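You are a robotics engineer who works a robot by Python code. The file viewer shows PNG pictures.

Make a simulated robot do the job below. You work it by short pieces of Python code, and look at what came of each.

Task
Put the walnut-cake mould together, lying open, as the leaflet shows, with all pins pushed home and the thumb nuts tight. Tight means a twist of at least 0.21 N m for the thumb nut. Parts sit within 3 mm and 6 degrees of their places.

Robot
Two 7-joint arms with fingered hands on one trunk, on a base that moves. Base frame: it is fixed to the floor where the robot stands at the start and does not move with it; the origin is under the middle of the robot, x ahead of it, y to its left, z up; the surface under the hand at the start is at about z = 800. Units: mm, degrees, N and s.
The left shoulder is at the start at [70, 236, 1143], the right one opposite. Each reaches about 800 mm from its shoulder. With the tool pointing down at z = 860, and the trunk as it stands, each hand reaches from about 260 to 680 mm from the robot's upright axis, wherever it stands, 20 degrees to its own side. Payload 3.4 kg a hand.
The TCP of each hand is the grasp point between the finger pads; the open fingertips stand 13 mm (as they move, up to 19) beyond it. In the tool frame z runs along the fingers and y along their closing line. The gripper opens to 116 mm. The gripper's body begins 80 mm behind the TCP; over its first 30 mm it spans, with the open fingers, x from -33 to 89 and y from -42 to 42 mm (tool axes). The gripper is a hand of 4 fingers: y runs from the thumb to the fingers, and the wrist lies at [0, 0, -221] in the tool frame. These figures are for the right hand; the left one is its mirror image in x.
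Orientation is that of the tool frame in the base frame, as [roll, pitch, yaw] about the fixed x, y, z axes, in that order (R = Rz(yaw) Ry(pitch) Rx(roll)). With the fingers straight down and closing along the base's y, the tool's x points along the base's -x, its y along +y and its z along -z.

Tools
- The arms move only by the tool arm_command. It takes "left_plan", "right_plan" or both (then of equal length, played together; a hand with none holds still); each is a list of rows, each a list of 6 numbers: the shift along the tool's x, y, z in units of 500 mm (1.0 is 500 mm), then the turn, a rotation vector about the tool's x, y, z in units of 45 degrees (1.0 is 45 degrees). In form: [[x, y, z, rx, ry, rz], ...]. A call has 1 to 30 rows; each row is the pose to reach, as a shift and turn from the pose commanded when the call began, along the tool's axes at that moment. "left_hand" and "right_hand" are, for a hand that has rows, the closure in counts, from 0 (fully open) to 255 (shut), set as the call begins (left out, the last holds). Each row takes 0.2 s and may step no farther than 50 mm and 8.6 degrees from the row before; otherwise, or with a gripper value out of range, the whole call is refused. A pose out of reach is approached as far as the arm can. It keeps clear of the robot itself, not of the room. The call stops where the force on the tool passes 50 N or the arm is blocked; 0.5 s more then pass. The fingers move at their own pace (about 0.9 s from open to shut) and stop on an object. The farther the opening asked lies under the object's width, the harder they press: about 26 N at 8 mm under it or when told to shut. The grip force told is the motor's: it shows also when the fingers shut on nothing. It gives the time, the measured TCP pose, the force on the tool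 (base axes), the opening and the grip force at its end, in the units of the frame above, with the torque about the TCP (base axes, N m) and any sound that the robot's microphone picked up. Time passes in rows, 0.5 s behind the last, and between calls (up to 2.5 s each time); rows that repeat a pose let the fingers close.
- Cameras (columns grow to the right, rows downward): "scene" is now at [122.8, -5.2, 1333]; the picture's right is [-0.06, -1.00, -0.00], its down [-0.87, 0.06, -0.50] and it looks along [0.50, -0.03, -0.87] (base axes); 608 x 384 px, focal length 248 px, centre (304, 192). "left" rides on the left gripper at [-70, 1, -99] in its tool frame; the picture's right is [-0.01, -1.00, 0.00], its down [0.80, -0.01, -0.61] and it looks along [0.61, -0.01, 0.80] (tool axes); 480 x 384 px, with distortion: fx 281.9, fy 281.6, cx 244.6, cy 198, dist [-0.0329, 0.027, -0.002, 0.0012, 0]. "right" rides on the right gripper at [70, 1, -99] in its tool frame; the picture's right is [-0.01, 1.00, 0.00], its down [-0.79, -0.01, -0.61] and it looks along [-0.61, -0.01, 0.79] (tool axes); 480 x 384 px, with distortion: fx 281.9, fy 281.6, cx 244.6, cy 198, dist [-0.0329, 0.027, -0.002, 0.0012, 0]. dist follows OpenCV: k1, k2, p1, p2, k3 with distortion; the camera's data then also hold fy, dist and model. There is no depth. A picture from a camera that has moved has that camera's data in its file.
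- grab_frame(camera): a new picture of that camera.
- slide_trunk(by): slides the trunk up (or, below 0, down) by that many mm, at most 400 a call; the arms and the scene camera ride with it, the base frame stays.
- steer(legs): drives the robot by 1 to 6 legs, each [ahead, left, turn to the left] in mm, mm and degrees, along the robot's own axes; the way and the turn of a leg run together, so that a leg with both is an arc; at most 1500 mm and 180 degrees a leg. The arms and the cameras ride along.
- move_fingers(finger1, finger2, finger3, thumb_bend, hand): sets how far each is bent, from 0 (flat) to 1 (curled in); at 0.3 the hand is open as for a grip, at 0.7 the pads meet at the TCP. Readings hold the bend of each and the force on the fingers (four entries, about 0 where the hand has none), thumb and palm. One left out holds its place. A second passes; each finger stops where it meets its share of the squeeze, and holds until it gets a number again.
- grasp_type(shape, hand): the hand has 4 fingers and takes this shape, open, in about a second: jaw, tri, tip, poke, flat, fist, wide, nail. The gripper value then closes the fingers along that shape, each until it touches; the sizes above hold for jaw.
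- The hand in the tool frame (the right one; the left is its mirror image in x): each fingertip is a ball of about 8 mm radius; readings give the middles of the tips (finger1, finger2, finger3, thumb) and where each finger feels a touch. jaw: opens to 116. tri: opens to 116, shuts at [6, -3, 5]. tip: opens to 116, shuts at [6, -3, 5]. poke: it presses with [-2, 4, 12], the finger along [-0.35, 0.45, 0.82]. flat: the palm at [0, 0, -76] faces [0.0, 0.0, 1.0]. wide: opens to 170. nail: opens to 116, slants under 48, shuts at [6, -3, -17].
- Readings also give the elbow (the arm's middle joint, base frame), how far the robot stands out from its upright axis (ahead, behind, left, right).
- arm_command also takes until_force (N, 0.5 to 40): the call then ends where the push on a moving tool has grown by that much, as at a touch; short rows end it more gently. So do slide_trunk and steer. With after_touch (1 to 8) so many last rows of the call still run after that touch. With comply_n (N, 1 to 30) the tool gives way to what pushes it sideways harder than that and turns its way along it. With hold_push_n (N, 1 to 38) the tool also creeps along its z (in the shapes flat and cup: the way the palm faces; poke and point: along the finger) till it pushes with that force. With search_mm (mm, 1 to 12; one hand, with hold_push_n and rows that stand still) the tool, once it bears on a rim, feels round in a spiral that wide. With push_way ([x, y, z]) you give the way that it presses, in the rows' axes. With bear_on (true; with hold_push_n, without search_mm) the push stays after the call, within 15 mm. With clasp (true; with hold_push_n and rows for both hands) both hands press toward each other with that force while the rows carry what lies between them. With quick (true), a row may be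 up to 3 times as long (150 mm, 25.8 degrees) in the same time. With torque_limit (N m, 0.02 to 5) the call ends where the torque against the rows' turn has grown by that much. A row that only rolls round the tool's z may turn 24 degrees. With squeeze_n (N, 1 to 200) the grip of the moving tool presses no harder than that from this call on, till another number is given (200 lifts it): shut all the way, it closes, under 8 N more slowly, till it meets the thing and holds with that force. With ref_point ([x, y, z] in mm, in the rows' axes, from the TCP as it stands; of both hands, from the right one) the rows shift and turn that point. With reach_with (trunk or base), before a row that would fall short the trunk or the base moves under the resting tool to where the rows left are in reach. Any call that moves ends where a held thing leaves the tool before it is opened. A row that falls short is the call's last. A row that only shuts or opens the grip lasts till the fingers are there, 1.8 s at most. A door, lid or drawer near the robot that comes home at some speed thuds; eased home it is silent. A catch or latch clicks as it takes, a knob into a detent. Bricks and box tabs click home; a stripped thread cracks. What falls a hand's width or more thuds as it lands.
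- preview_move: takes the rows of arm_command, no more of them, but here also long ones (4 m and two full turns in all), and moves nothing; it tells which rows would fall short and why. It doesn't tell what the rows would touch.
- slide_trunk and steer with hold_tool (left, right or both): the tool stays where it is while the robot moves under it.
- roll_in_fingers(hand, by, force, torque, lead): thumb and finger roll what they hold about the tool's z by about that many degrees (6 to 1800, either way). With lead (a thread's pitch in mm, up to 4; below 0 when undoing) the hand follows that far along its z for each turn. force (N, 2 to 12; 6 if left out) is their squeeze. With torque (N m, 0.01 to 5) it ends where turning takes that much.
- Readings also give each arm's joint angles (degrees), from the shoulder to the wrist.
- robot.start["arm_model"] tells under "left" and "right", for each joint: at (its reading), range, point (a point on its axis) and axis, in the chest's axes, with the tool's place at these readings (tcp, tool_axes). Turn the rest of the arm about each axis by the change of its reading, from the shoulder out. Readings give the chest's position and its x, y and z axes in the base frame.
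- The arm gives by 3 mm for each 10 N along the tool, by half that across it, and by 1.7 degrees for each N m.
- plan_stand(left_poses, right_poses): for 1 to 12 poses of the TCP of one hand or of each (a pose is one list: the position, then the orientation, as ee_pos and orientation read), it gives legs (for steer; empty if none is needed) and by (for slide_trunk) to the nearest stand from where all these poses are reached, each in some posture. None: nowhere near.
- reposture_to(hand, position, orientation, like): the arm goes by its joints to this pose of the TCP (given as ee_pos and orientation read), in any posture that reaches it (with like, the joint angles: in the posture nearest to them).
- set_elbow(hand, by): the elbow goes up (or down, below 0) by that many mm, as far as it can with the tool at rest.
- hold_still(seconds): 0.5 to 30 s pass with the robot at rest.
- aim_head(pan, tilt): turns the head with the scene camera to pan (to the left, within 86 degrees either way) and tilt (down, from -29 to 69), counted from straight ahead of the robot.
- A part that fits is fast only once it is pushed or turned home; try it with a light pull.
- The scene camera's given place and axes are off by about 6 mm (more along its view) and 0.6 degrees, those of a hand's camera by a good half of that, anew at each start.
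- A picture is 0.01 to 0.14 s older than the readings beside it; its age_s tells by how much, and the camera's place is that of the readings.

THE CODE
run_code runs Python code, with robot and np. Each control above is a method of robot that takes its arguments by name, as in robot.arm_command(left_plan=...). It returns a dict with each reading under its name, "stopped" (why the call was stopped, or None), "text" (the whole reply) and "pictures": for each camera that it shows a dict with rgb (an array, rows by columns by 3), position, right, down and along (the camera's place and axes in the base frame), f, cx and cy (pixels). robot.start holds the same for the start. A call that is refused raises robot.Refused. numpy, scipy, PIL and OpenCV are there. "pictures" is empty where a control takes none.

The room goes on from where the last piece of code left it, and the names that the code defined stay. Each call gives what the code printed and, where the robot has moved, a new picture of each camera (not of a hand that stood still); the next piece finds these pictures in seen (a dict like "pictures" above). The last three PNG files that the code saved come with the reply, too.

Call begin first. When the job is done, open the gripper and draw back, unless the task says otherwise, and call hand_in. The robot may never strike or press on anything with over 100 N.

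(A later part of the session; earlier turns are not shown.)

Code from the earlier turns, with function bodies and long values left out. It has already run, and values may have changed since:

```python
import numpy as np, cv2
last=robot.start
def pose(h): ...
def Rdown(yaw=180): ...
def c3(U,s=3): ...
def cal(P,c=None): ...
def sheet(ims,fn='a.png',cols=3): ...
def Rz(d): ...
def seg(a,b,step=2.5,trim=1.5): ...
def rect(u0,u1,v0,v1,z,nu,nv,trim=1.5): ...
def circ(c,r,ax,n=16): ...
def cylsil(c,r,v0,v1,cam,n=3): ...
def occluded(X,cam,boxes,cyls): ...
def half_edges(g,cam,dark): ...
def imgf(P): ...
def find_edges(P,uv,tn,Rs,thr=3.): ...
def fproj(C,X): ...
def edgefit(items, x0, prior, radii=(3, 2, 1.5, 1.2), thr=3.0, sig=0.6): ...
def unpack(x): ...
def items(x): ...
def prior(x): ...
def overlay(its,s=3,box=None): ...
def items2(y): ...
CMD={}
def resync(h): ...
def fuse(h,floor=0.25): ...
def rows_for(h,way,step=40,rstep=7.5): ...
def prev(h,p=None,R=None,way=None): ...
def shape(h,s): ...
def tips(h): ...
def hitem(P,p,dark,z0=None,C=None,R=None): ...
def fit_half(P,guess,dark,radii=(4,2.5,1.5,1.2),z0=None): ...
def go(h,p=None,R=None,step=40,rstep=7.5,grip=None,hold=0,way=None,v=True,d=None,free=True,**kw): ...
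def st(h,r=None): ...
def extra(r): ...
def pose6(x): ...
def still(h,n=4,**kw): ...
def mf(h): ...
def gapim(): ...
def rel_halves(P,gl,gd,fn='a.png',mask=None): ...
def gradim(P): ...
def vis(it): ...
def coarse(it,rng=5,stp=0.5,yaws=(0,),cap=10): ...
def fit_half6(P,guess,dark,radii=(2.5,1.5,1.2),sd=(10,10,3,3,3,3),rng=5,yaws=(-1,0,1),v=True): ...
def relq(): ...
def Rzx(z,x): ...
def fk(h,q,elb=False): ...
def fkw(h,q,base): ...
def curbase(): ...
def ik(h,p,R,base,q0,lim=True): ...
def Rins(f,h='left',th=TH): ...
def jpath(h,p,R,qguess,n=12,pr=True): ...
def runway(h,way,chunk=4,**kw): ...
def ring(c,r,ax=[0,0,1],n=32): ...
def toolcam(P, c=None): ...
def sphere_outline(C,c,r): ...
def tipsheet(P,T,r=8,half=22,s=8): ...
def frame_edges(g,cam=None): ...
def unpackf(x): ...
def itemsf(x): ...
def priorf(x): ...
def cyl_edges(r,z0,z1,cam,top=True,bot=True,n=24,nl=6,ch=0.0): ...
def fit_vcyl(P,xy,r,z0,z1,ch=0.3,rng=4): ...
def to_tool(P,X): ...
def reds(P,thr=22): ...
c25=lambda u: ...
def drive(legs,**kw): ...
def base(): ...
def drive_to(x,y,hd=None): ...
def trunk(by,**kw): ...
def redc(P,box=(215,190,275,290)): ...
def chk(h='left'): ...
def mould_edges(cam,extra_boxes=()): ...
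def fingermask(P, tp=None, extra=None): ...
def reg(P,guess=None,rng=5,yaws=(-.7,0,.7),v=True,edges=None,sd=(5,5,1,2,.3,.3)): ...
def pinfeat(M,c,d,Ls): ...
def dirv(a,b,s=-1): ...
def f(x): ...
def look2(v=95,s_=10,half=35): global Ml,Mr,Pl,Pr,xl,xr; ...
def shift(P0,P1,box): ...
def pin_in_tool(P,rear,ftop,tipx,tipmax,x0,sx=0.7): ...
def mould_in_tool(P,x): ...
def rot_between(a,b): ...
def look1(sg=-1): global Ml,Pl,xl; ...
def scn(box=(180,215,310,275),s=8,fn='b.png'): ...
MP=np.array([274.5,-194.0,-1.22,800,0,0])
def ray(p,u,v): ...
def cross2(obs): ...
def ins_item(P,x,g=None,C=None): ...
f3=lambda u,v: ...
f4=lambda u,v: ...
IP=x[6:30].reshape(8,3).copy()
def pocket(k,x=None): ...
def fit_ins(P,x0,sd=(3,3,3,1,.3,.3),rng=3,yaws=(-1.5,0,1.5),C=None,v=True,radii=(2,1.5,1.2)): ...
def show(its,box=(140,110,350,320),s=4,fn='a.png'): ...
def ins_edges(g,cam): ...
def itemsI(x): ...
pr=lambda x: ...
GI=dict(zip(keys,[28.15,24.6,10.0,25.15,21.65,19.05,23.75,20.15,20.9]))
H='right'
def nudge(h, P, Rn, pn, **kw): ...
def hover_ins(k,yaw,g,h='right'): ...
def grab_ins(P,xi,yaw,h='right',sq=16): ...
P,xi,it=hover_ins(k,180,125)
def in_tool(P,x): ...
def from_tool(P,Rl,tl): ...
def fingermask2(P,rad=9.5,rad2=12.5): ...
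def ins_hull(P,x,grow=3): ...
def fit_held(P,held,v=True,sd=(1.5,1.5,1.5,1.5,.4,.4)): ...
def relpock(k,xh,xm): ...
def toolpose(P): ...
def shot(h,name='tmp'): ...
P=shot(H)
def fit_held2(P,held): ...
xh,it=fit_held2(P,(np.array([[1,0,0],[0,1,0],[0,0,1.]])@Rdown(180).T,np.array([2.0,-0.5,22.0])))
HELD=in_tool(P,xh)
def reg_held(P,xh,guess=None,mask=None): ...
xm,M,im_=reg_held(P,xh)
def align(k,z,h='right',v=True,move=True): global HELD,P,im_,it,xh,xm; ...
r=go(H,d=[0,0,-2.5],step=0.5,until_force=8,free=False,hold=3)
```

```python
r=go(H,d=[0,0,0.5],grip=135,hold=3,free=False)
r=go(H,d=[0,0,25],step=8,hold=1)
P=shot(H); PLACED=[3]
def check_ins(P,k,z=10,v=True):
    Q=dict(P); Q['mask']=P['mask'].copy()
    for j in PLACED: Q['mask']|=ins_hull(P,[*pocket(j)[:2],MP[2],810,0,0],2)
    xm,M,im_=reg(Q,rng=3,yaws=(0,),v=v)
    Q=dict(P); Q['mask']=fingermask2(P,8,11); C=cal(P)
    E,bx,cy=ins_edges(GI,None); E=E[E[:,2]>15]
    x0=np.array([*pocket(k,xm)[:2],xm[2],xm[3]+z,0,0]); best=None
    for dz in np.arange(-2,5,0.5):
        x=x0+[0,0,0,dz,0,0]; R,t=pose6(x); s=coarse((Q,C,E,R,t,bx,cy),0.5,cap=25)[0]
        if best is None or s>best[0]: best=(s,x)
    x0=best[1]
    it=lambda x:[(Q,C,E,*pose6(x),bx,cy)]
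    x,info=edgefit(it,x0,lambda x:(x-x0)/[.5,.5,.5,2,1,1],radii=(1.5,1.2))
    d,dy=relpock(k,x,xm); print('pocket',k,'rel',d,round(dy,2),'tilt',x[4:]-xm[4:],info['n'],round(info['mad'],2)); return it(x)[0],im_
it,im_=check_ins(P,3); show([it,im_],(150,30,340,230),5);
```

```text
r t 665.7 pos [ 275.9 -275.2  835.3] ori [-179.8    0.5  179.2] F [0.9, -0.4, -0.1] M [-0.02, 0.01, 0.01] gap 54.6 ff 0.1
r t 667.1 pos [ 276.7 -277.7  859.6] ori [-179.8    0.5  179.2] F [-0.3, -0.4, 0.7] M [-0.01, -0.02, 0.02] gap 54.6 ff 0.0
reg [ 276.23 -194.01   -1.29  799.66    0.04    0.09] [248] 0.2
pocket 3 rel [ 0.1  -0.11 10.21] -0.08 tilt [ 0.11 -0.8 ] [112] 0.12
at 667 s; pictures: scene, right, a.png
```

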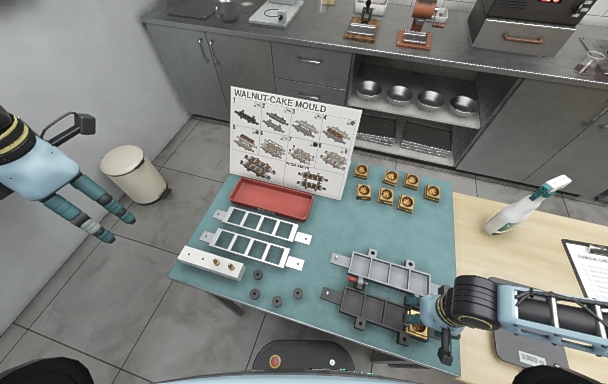

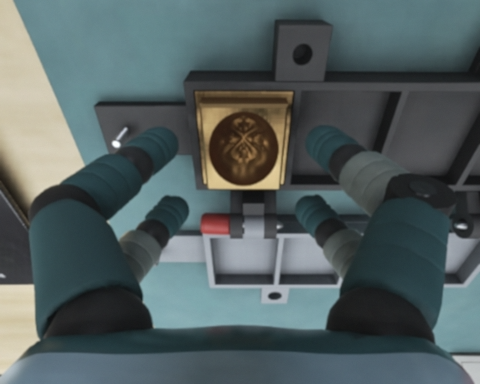

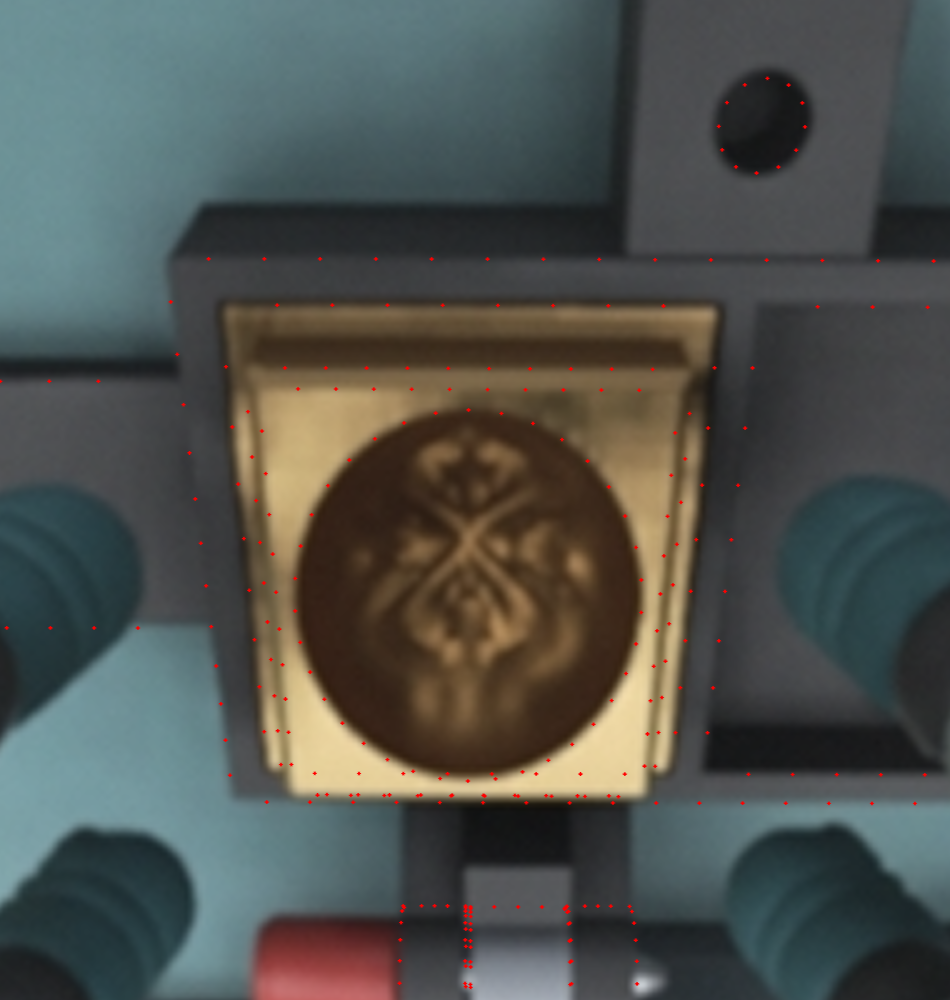

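```python
def chest_to(z,h='right'):
    dz=z-last['chest position'][2]
    if abs(dz)>8: trunk(float(dz),hold_tool=h)
def fetch(k,yaw,g,chest=1170,via=(460,-230,900)):
    global P,xi,it,HELD
    p=CMD[H][0]
    if p[2]<880: go(H,[p[0]+12,p[1],882],step=20,v=False)
    go(H,via,Rdown(yaw),step=40,v=False,grip=g); chest_to(chest)
    P,xi,it=hover_ins(k,yaw,g); a=show([it],(120,70,370,320),3,None)
    if np.abs(xi[:2]-IP[k,:2]).max()>4.5: print('!! insert moved?'); sheet([a],cols=1); return False
    r=grab_ins(P,xi,yaw)
    if r.get('stopped'): print('!! stopped'); return False
    P=shot(H); x2,it=fit_held2(P,in_tool(P,xi)); HELD=in_tool(P,x2)
    r=go(H,d=[0,0,40],step=8,hold=2,v=False); print(mf(H))
    P=shot(H); x2,it=fit_held(P,HELD); HELD=in_tool(P,x2)
    sheet([a,show([it],(120,70,370,320),3,None)],cols=2); return True
fetch(1,180,138)
```

```text
trunk [-13.7, -60.5, 1167.6] None [-676.0, 264.0]
ins [ 637.62 -229.11   -4.79  800.22    0.03   -0.09] [161] 0.1
r t 676.5 pos [ 638.5 -230.7  820.5] ori [-179.7   -0.2  175.1] F [-0.5, 0.4, 0.3] M [0.01, 0.0, -0.01] gap 53.6 ff 0.0
r t 678.5 pos [ 638.6 -230.6  822.1] ori [-179.8   -0.2  175.1] F [0.2, 0.2, 1.1] M [0.02, -0.01, 0.02] gap 39.9 ff 13.2
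  >> right_touch: [[19.4, 22.7, 4.4], [-19.5, 22.4, 4.2], [-19.1, -20.9, 5.1], [18.5, -20.5, 3.8]]
[9.4, 9.3, 9.1, 0.1, 9.5, 0.1] [[19.0, 28.7, 3.9], [-19.1, 28.2, 4.4], [-18.3, -26.4, 3.7], [19.3, -26.3, 4.0]]
held [ 637.21 -228.86   -4.86  799.43    0.03   -0.02] [93] 0.09 in tool [ 0.99  0.83 21.95]
[ 0.   -0.45 -1.03]
held [ 636.4  -230.85   -4.83  838.31   -0.17    0.07] [93] 0.15 in tool [ 0.88  1.05 22.11]
at 680 s; pictures: scene, right, left, a.png
```

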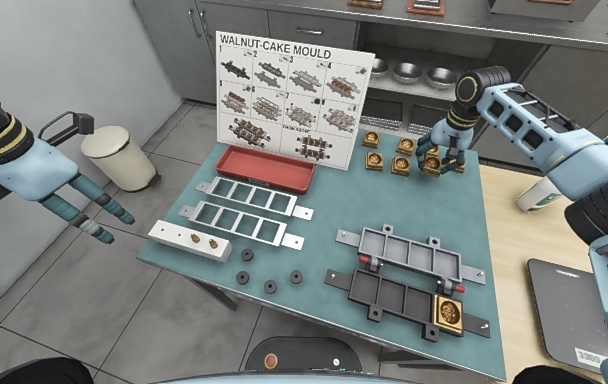

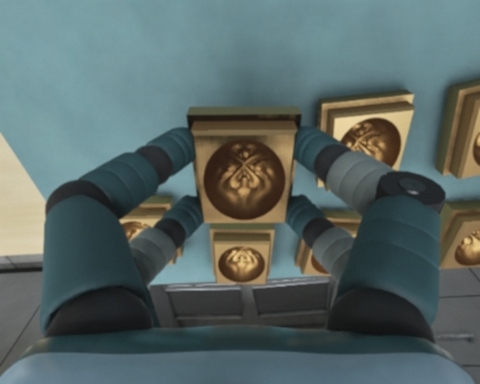

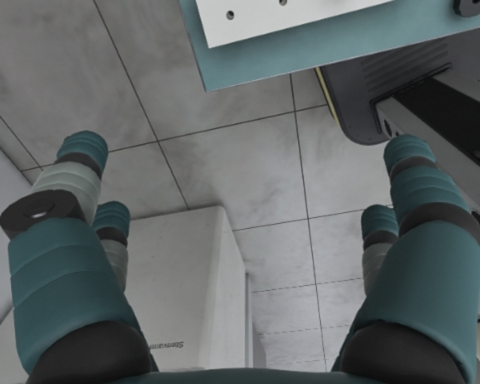

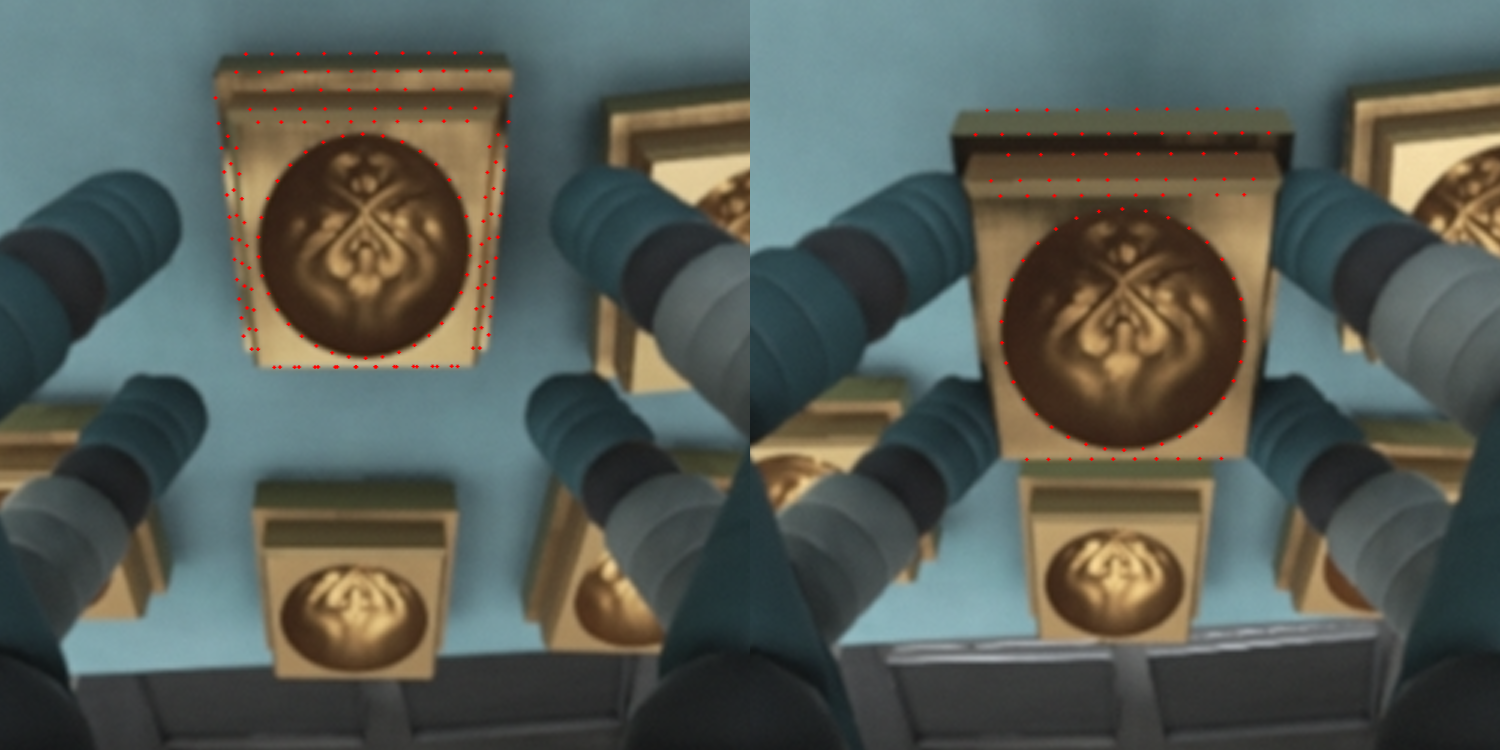

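```python
MP=np.array([275.8,-194.0,-1.22,799.6,0,0])
def deliver(k,yaw,chest=1330,via=(460,-230,890)):
    global P,xh,it,HELD
    go(H,via,Rdown(yaw),step=30,v=False); chest_to(chest)
    Rt=Rdown(yaw+MP[2]); pk=pocket(k)-Rt@HELD[1]*[1,1,0]
    go(H,[pk[0],pk[1],884],Rt,step=30,v=False)
    go(H,[pk[0],pk[1],850],Rt,step=15,hold=2,v=False)
    P=shot(H); xh,it=fit_held2(P,HELD); HELD=in_tool(P,xh)
    align(k,23.0)
    for i in range(4):
        d,dy=align(k,22.5,move=False)
        if np.abs(d[:2]).max()<0.3 and abs(dy)<0.35: break
        align(k,22.5)
    show([it,im_],(120,50,370,280),4); return d,dy
def seat(k,g):
    global P
    r=go(H,d=[0,0,-12],step=1.0,until_force=4,free=False,v=False)
    d,dy=align(k,22.0,move=False)
    if d[2]>16.5: show([it,im_],(120,50,370,280),4); print('!! not in'); return False
    r=go(H,d=[0,0,0.5],grip=g,hold=3,free=False,v=False)
    r=go(H,d=[0,0,28],step=8,hold=1,v=False)
    PLACED.append(k); P=shot(H); a,b=check_ins(P,k); show([a,b],(120,30,370,260),4); return True
d,dy=deliver(0,180)
if np.abs(d[:2]).max()<0.4: seat(0,138)
```

```text
trunk [-11.5, -59.6, 1328.3] None [-838.0, 102.0]
held [ 276.54 -113.84   -1.42  826.46   -0.09   -0.28] [82] 0.14 in tool [ 0.89  0.7  22.33]
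reg [ 275.59 -194.63   -1.29  798.48    0.05    0.27] [218] 0.18
   rel [-0.98 -0.2  27.88] -0.09 tool [ 0.87  0.69 22.35] tilt [-0.17 -0.55]
reg [ 278.05 -194.17   -1.29  799.37    0.15    0.23] [231] 0.2
   rel [ 0.45  0.63 22.62] 0.28 tool [ 0.98  0.68 22.23] tilt [-0.26 -0.41]
reg [ 278.05 -194.17   -1.29  799.36    0.15    0.23] [231] 0.2
   rel [ 0.4   0.63 22.68] 0.27 tool [ 1.04  0.68 22.18] tilt [-0.27 -0.33]
reg [ 277.21 -194.19   -1.16  798.49    0.19    0.25] [226] 0.21
   rel [ 0.42  0.11 22.05] -0.17 tool [ 1.03  0.68 22.21] tilt [-0.33 -0.22]
reg [ 277.22 -194.19   -1.16  798.49    0.2     0.25] [228] 0.21
   rel [ 0.41  0.11 22.04] -0.13 tool [ 1.03  0.68 22.21] tilt [-0.35 -0.2 ]
reg [ 277.17 -194.17   -1.19  798.53    0.18    0.25] [229] 0.2
   rel [ 0.47 -0.72 22.22] -0.75 tool [ 1.    0.33 22.42] tilt [-0.13  0.14]
reg [ 277.21 -194.17   -1.19  798.52    0.18    0.26] [227] 0.18
   rel [ 0.33 -0.67 22.32] -0.73 tool [ 1.09  0.37 22.34] tilt [-0.01  0.26]
reg [ 276.57 -194.91   -1.22  799.95    0.14    0.15] [226] 0.2
   rel [ 0.05 -0.2  23.76] 0.45 tool [ 1.21  0.36 22.27] tilt [0.01 0.37]
reg [ 276.57 -194.91   -1.23  799.97    0.13    0.15] [228] 0.19
   rel [ 0.03 -0.17 23.77] 0.49 tool [ 1.23  0.39 22.25] tilt [0.12 0.38]
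r t 694.8 pos [ 279.  -113.2  835.7] ori [-179.6    0.1  179.1] F [-0.7, 0.0, -1.0] M [0.0, 0.01, 0.0] gap 39.0 ff 15.8
  >> right_touch: [[19.2, 22.2, 4.0], [-19.1, 22.3, 3.4], [-18.6, -20.9, 4.8], [19.3, -21.9, 3.7]]
  >> stopped in row 12 (right hand): force reached
reg [ 276.71 -195.95   -1.23  800.23    0.09    0.17] [206] 0.18
   rel [-0.08 -0.35 14.36] -0.17 tool [ 1.39  0.28 22.08] tilt [0.07 0.51]
reg [ 275.82 -193.41   -1.22  800.33    0.17    0.17] [250] 0.18
pocket 0 rel [ 0.19 -0.01  9.92] 0.0 tilt [-0.26 -0.87] [115] 0.12
at 698 s; pictures: scene, right, left, a.png
```

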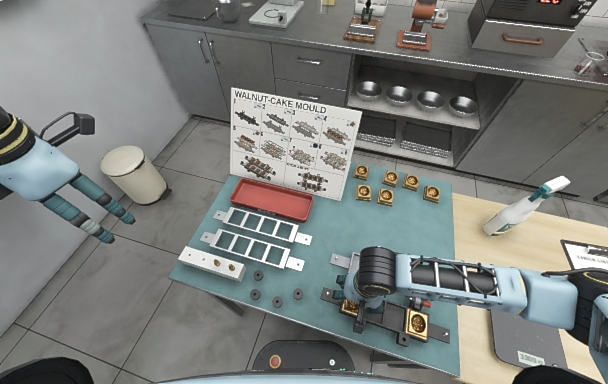

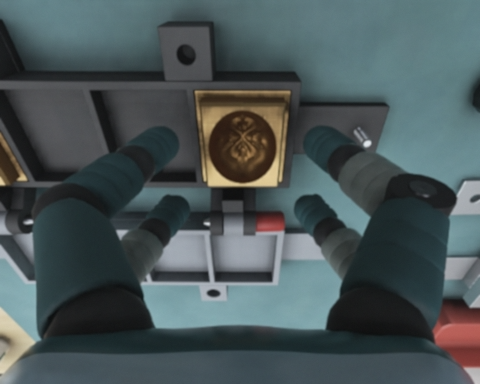

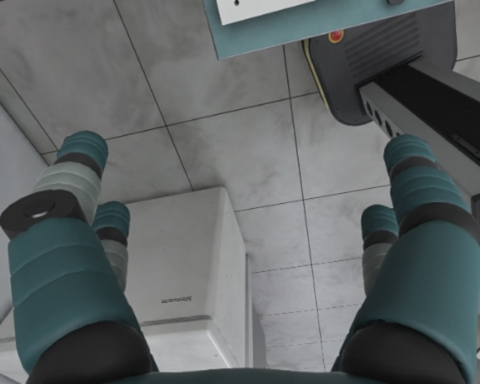

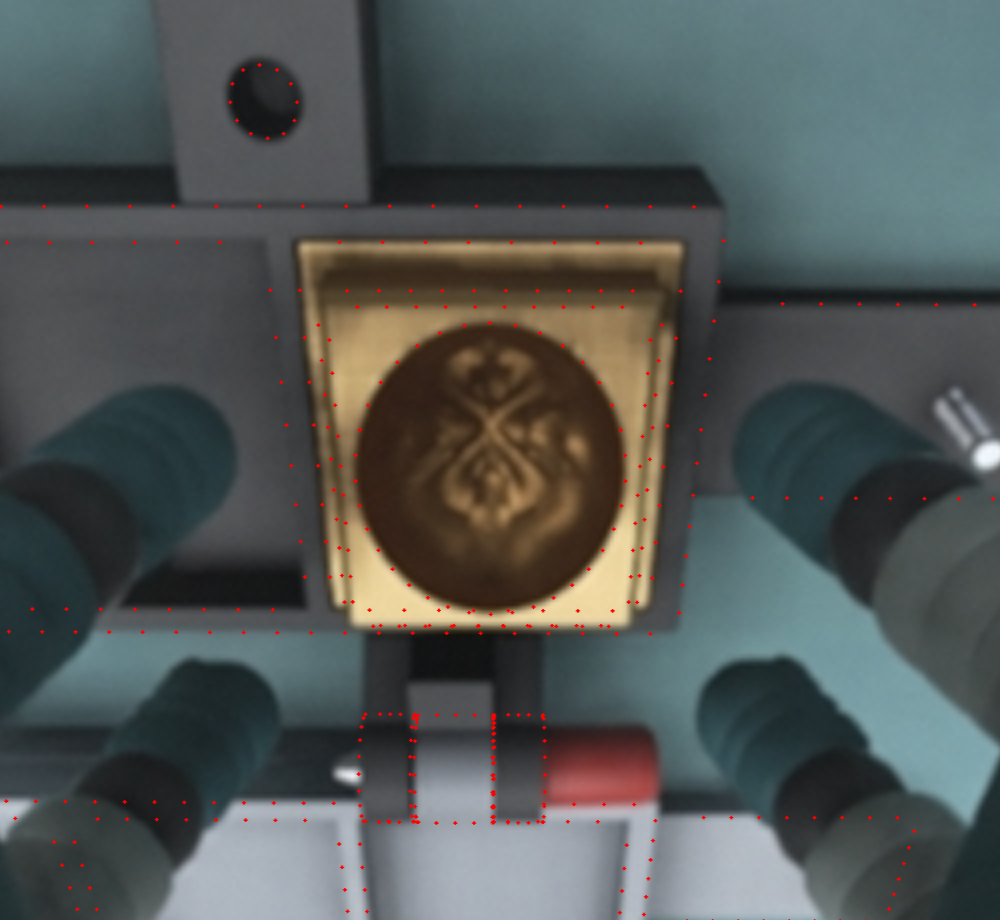

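```python
def deliver(k,yaw,chest=1330,via=(460,-230,890)):
    global P,xh,it,HELD
    go(H,via,Rdown(yaw),step=30,v=False); chest_to(chest)
    Rt=Rdown(yaw+MP[2]); pk=pocket(k)-Rt@HELD[1]*[1,1,0]
    go(H,[pk[0],pk[1],884],Rt,step=30,v=False)
    go(H,[pk[0],pk[1],856],Rt,step=15,hold=2,v=False)
    P=shot(H); xh,it=fit_held2(P,HELD); HELD=in_tool(P,xh)
    align(k,23.5)
    for i in range(3):
        d,dy=align(k,22.5,move=False)
        if np.abs(d[:2]).max()<0.45 and abs(dy)<0.5: break
        if i<2: align(k,22.5)
    show([it,im_],(120,50,370,280),4); return d,dy
fetch(2,270,115)
print(last['right_joint angles'])
```

```text
trunk [-12.8, -60.5, 1168.4] None [-676.0, 264.0]
ins [ 647.35 -159.1     1.4   799.36    0.22   -0.02] [166] 0.12
r t 709.2 pos [ 646.9 -159.1  821.7] ori [179.9  -0.2 -88.8] F [0.2, -0.9, 0.1] M [-0.02, -0.01, -0.01] gap 63.6 ff 0.0
r t 711.4 pos [ 647.2 -158.9  821.5] ori [179.9  -0.2 -88.8] F [0.0, -1.0, 0.3] M [0.04, 0.06, 0.0] gap 45.3 ff 13.7
  >> right_touch: [[18.6, 25.0, 4.6], [-19.3, 25.1, 5.0], [-19.6, -25.1, 5.2], [18.6, -24.8, 3.6]]
[11.2, 11.1, 10.7, 0.0, 11.9, 0.1] [[19.5, 30.7, 3.6], [-19.2, 30.5, 4.9], [-18.3, -30.1, 4.1], [18.7, -30.3, 3.7]]
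held [ 646.53 -160.6     1.38  799.19    0.19    0.02] [94] 0.14 in tool [-0.61 -0.16 22.42]
[-0.54 -0.2  -0.81]
held [ 647.56 -160.65    1.21  840.05    0.     -0.2 ] [91] 0.13 in tool [-0.67 -0.13 22.6 ]
[74.9, 30.6, -76.9, 50.8, 76.5, -85.9, -145.8]
at 713 s; pictures: scene, right, left, a.png
```

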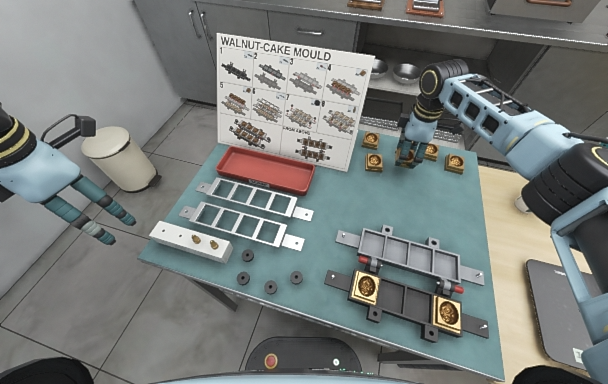

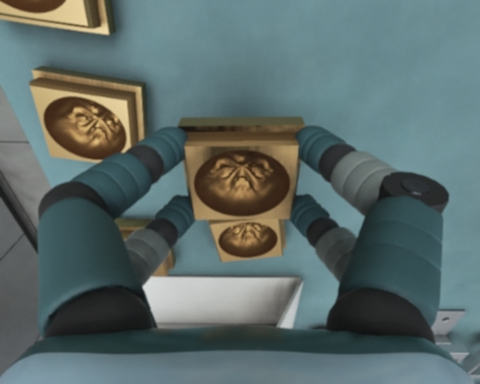

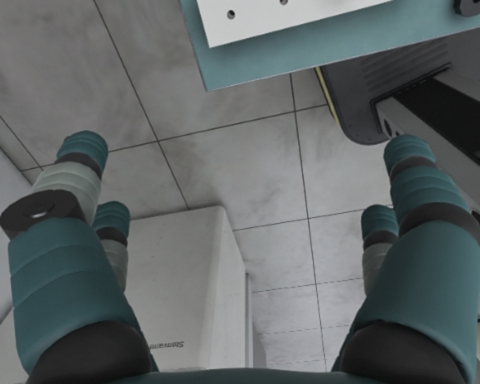

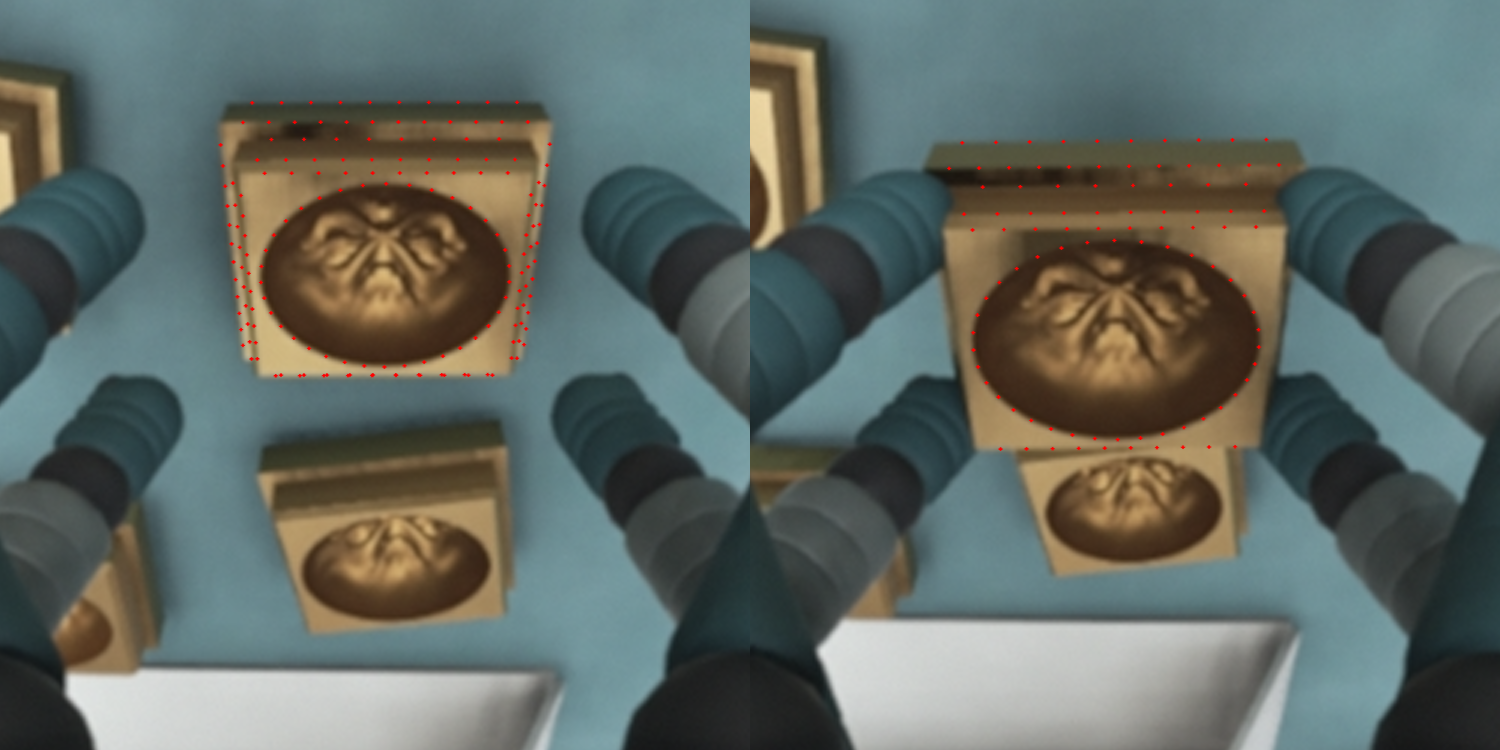

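```python
d,dy=deliver(1,270)
print(last['right_joint angles'])
if np.abs(d[:2]).max()<0.6: seat(1,118)
```

```text
trunk [-13.5, -60.4, 1326.9] None [-835.0, 105.0]
held [ 276.46 -166.6    -1.73  837.02    0.02   -0.15] [86] 0.1 in tool [-0.54 -0.32 22.71]
reg [ 276.61 -193.75   -1.37  800.27    0.05   -0.11] [116] 0.19
   rel [-0.71  0.11 36.77] -0.37 tool [-0.49 -0.34 22.67] tilt [-0.09 -0.09]
reg [ 275.73 -192.79   -1.36  800.02   -0.04    0.01] [103] 0.21
   rel [ 1.21 -1.41 22.14] 0.04 tool [-0.32 -0.36 22.47] tilt [-0.23 -0.25]
reg [ 275.73 -192.75   -1.36  800.01   -0.06    0.02] [102] 0.18
   rel [ 1.21 -1.49 22.17] 0.01 tool [-0.28 -0.37 22.44] tilt [-0.25 -0.3 ]
reg [ 275.03 -194.25   -1.29  798.43   -0.06   -0.14] [103] 0.19
   rel [ 0.74  0.41 21.73] -0.14 tool [-0.35 -0.51 22.53] tilt [-0.18 -0.18]
reg [ 275.03 -194.25   -1.29  798.43   -0.05   -0.16] [103] 0.17
   rel [ 0.74  0.48 21.68] -0.1 tool [-0.42 -0.51 22.58] tilt [-0.1  -0.14]
reg [ 276.66 -192.7    -1.35  798.92   -0.13    0.04] [99] 0.2
   rel [-0.26 -0.46 22.98] 0.04 tool [-0.51 -0.49 22.66] tilt [ 0.06 -0.15]
[42.3, 57.0, -98.3, 124.5, 38.2, -69.2, -83.2]
r t 726.5 pos [ 275.2 -166.3  836.3] ori [179.9  -0.2 -91. ] F [0.7, 0.4, -0.9] M [-0.02, -0.04, -0.01] gap 44.4 ff 16.7
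  >> right_touch: [[19.3, 25.3, 4.3], [-18.6, 24.8, 4.9], [-18.2, -25.2, 5.5], [18.3, -25.2, 5.6]]
  >> stopped in row 12 (right hand): force reached
reg [ 274.83 -192.39   -1.34  798.1    -0.09   -0.07] [106] 0.21
   rel [-0.25 -0.19 14.1 ] -0.2 tool [-0.37 -0.58 22.49] tilt [ 0.06 -0.08]
reg [ 275.41 -193.23   -1.32  799.73   -0.13    0.01] [132] 0.17
pocket 1 rel [-0.42  0.42 10.24] -0.09 tilt [ 0.28 -0.09] [109] 0.14
at 730 s; pictures: scene, right, left, a.png
```

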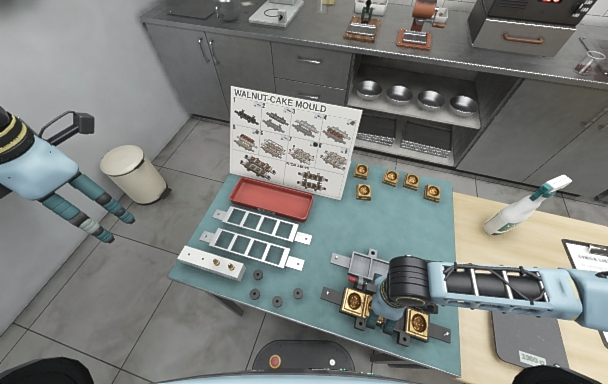

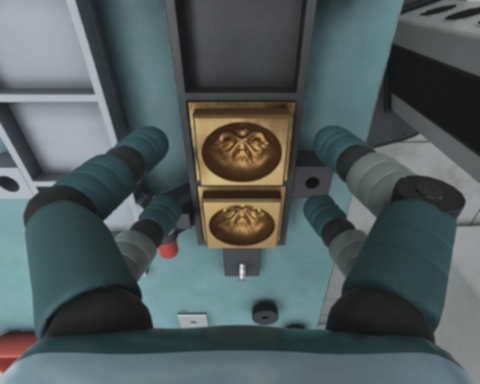

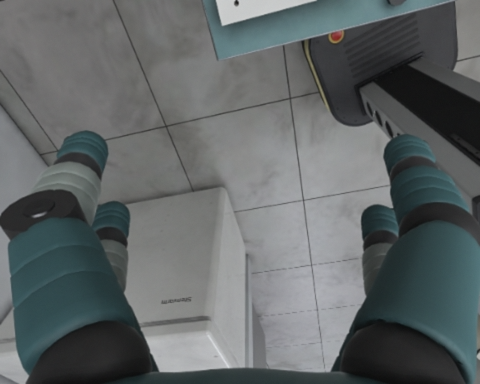

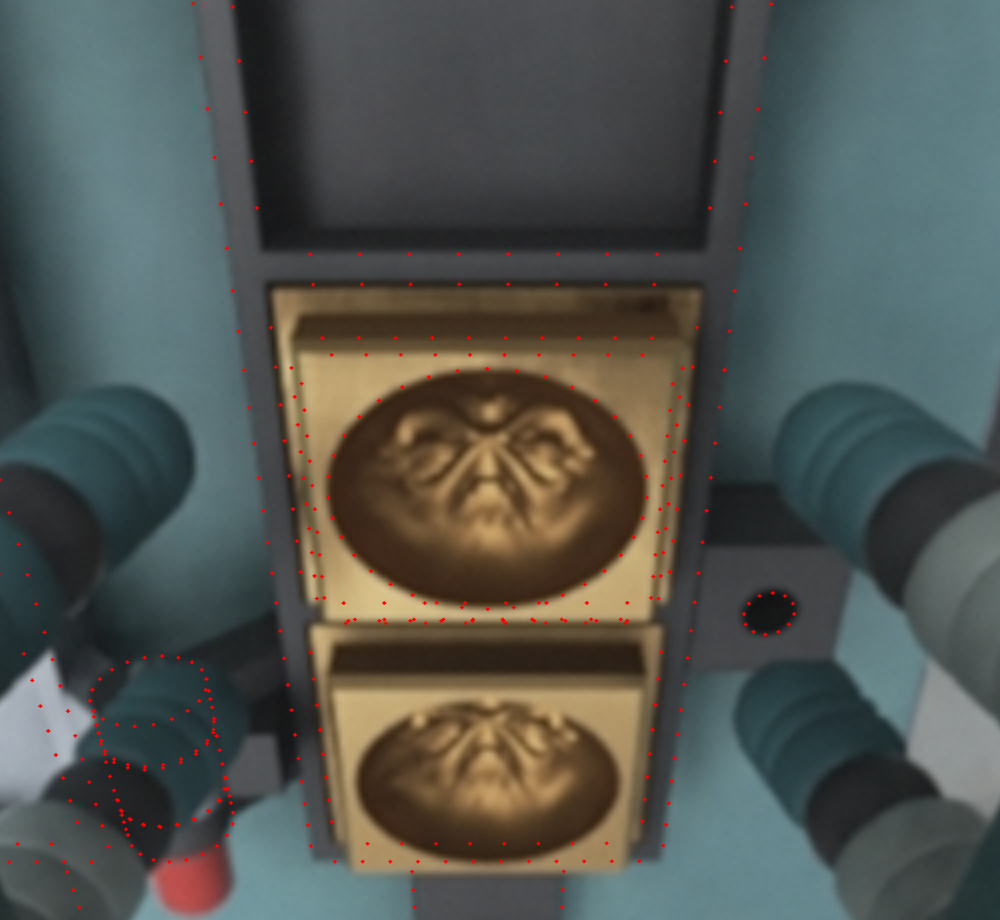

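```python
fetch(3,270,115,chest=1120)
print(last['right_joint angles'],last['left_ee_pos'])
```

```text
trunk [-13.5, -59.5, 1121.8] None [-627.0, 313.0]
ins [642.64 -82.49   9.61 800.09   0.18   0.  ] [159] 0.11
r t 741.2 pos [643.7 -82.7 821.9] ori [179.9   0.  -80.5] F [0.1, -0.3, -0.6] M [0.03, 0.05, -0.01] gap 63.2 ff 0.0
r t 743.4 pos [643.7 -82.4 822.4] ori [179.9   0.  -80.5] F [-0.2, 0.3, 1.7] M [0.0, 0.04, 0.02] gap 44.7 ff 14.1
  >> right_touch: [[19.2, 25.4, 5.0], [-18.8, 26.1, 4.5], [-19.3, -24.7, 4.8], [18.1, -25.3, 4.7]]
[10.5, 10.5, 10.0, 0.2, 10.8, 0.1] [[19.0, 31.0, 3.6], [-19.5, 30.3, 5.4], [-19.6, -30.5, 4.6], [18.1, -29.7, 3.9]]
held [642.12 -83.83   9.85 799.28   0.12   0.06] [88] 0.1 in tool [-0.49  0.4  22.35]
[-0.52 -0.42 -0.99]
held [641.95 -81.75   9.63 838.52   0.02  -0.12] [87] 0.13 in tool [-0.57  0.52 22.58]
[81.2, 19.7, -77.7, 44.7, 77.6, -90.5, -149.3] [208.3, 360.4, 976.1]
at 745 s; pictures: scene, right, left, a.png
```

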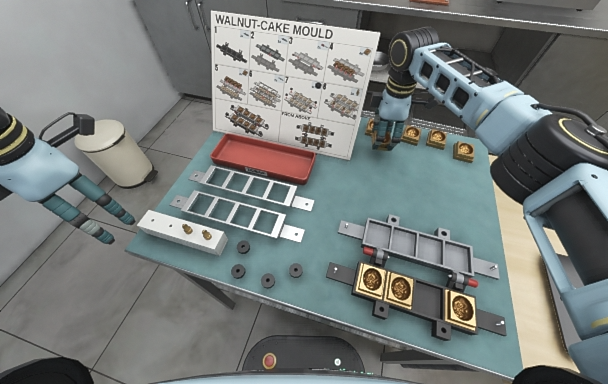

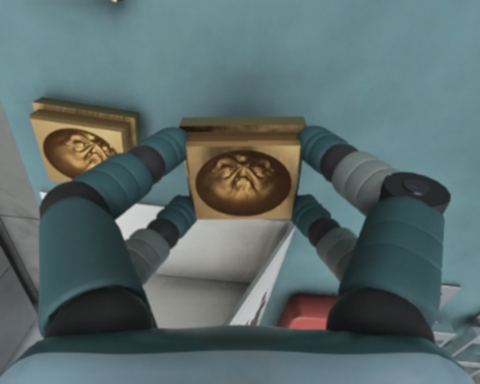

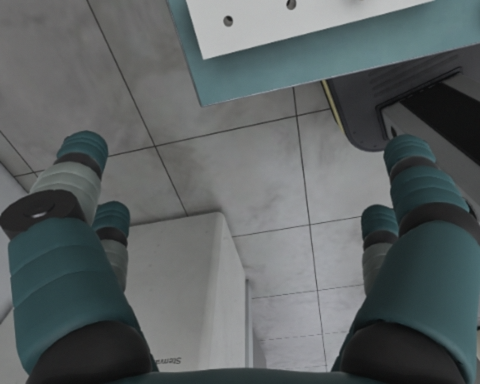

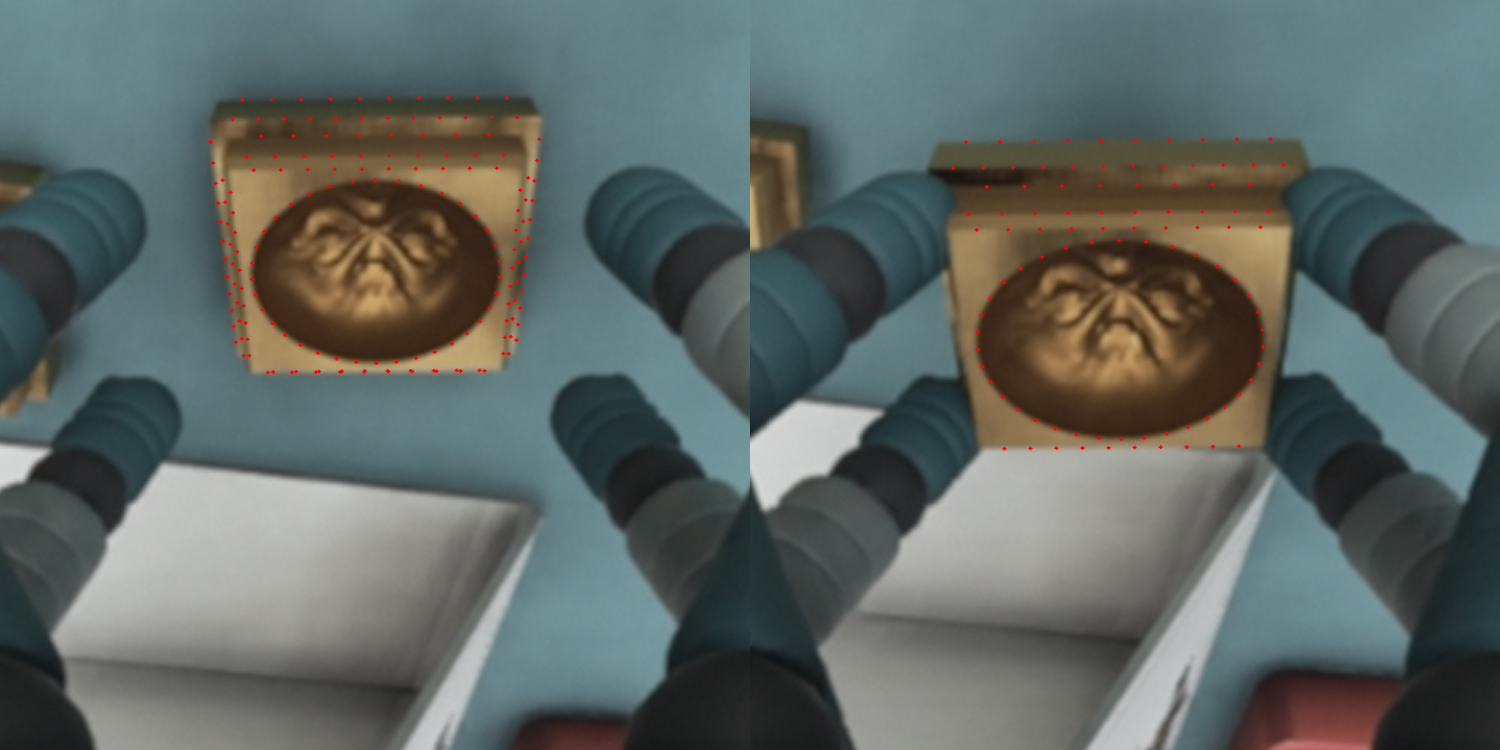

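```python
d,dy=deliver(2,270)
print(last['right_joint angles'])
```

```text
trunk [-12.9, -60.3, 1329.6] None [-837.0, 103.0]
held [ 275.17 -221.26   -1.47  833.19   -0.17   -0.02] [86] 0.08 in tool [-0.33  0.21 22.52]
reg [ 274.52 -194.46   -1.22  798.22    0.03   -0.06] [278] 0.27
   rel [ 1.27  0.19 35.01] -0.24 tool [-0.28  0.2  22.49] tilt [-0.28  0.02]
reg [ 275.19 -194.37   -1.3   798.47    0.04   -0.1 ] [256] 0.24
   rel [-0.47 -0.01 23.54] -0.29 tool [-0.21  0.2  22.38] tilt [-0.24  0.12]
reg [ 275.17 -194.41   -1.32  798.51   -0.     -0.13] [253] 0.25
   rel [-0.43  0.01 23.48] -0.28 tool [-0.21  0.2  22.37] tilt [-0.21  0.15]
reg [ 275.78 -193.47   -1.25  799.82    0.06   -0.26] [256] 0.28
   rel [ 0.32  0.33 22.41] -0.27 tool [-0.03  0.04 22.36] tilt [-0.31  0.18]
[40.0, 67.4, -98.8, 126.4, 36.6, -62.1, -88.3]
at 758 s; pictures: scene, right, left, a.png
```

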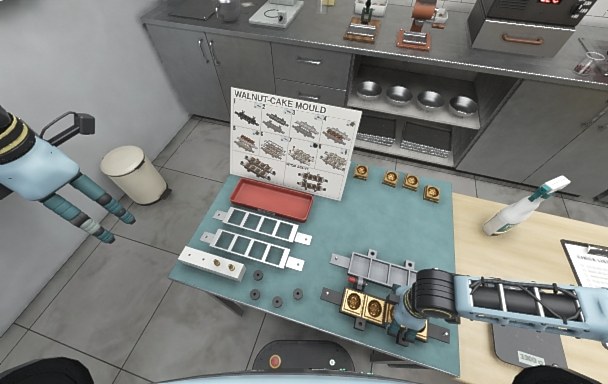

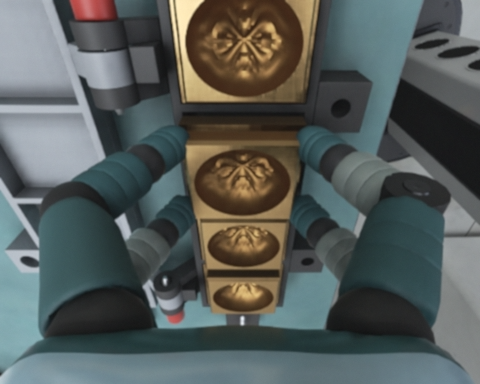

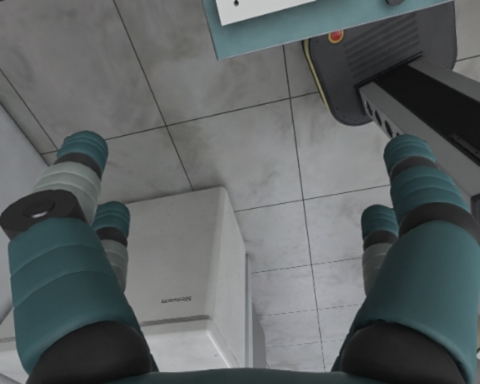

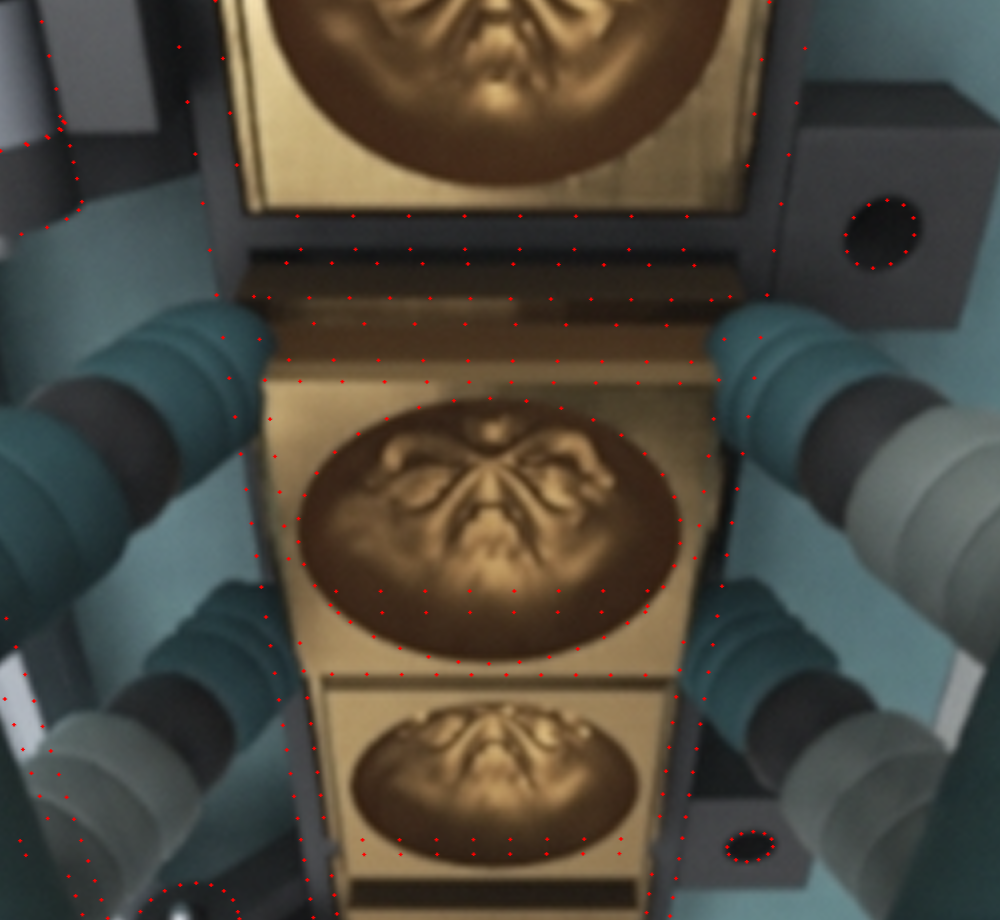

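```python
seat(2,118)
```

```text
r t 760.8 pos [ 274.8 -221.   834.4] ori [179.9  -0.1 -90.8] F [-0.2, -0.2, -0.7] M [0.02, -0.04, 0.03] gap 44.9 ff 15.7
  >> right_touch: [[18.7, 25.1, 3.7], [-18.9, 25.2, 3.9], [-18.1, -24.8, 5.5], [18.8, -25.2, 4.0]]
  >> stopped in row 11 (right hand): force reached
reg [ 275.01 -193.74   -1.32  799.55    0.01   -0.2 ] [208] 0.26
   rel [ 0.15  0.06 14.27] -0.22 tool [-0.04  0.08 22.33] tilt [-0.21  0.23]
reg [ 275.73 -193.67   -1.32  798.9    -0.07   -0.09] [315] 0.24
pocket 2 rel [-0.01  0.51 10.15] 0.12 tilt [0.44 0.03] [113] 0.13
at 764 s; pictures: scene, right, a.png
```

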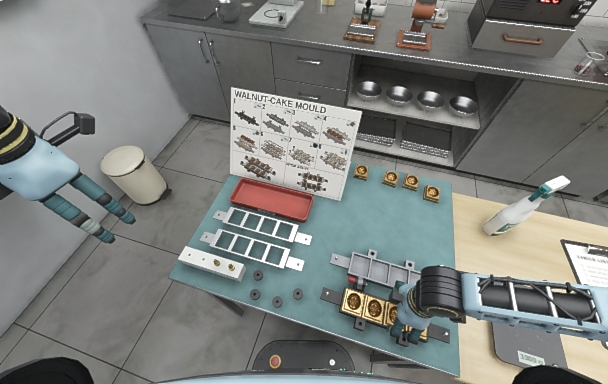

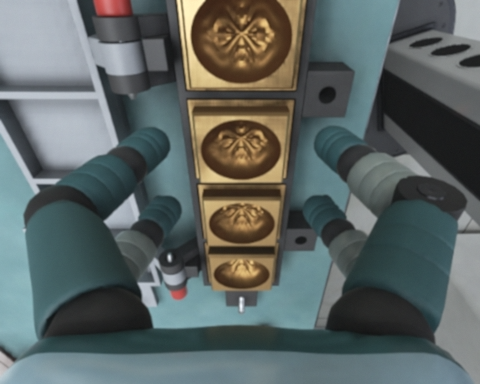

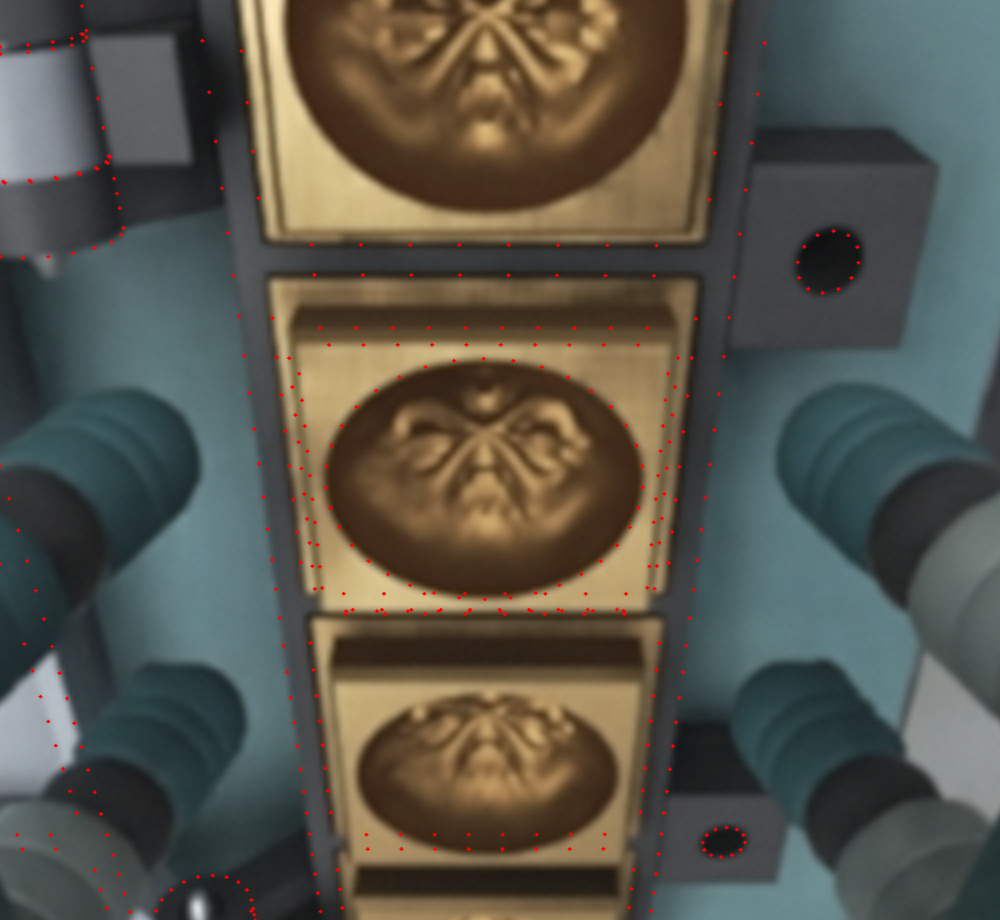

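```python
p=CMD[H][0]; go(H,[p[0]+12,p[1],885],step=20,v=False)
go(H,[470,-230,895],Rdown(180),step=40,grip=138,v=False)
chest_to(1260)
b=base(); r=drive([[0,0,52-b[2]]],hold_tool='right')
b=base(); d=Rz(b[2]).T@np.array([-15-b[0],-92-b[1],0]); r=drive([[float(d[0]),float(d[1]),0]],hold_tool='right')
print(pose(H)[0],last['right_joint angles'],last['right_elbow'],last['left_ee_pos'])
```

```text
trunk [-12.8, -59.6, 1260.4] None [-767.0, 173.0]
base [-19.8, -60.8, 51.1] stop None [419.0, 263.0, 575.0, 548.0]
base [-13.1, -93.9, 50.7] stop None [420.0, 263.0, 576.0, 541.0]
[ 467.9 -236.1  897.2] [42.8, 121.6, -92.5, 131.1, 77.8, -41.5, -23.9] [358.4, -407.5, 1350.1] [-68.4, 381.8, 1115.2]
at 776 s; pictures: scene, right, left
```

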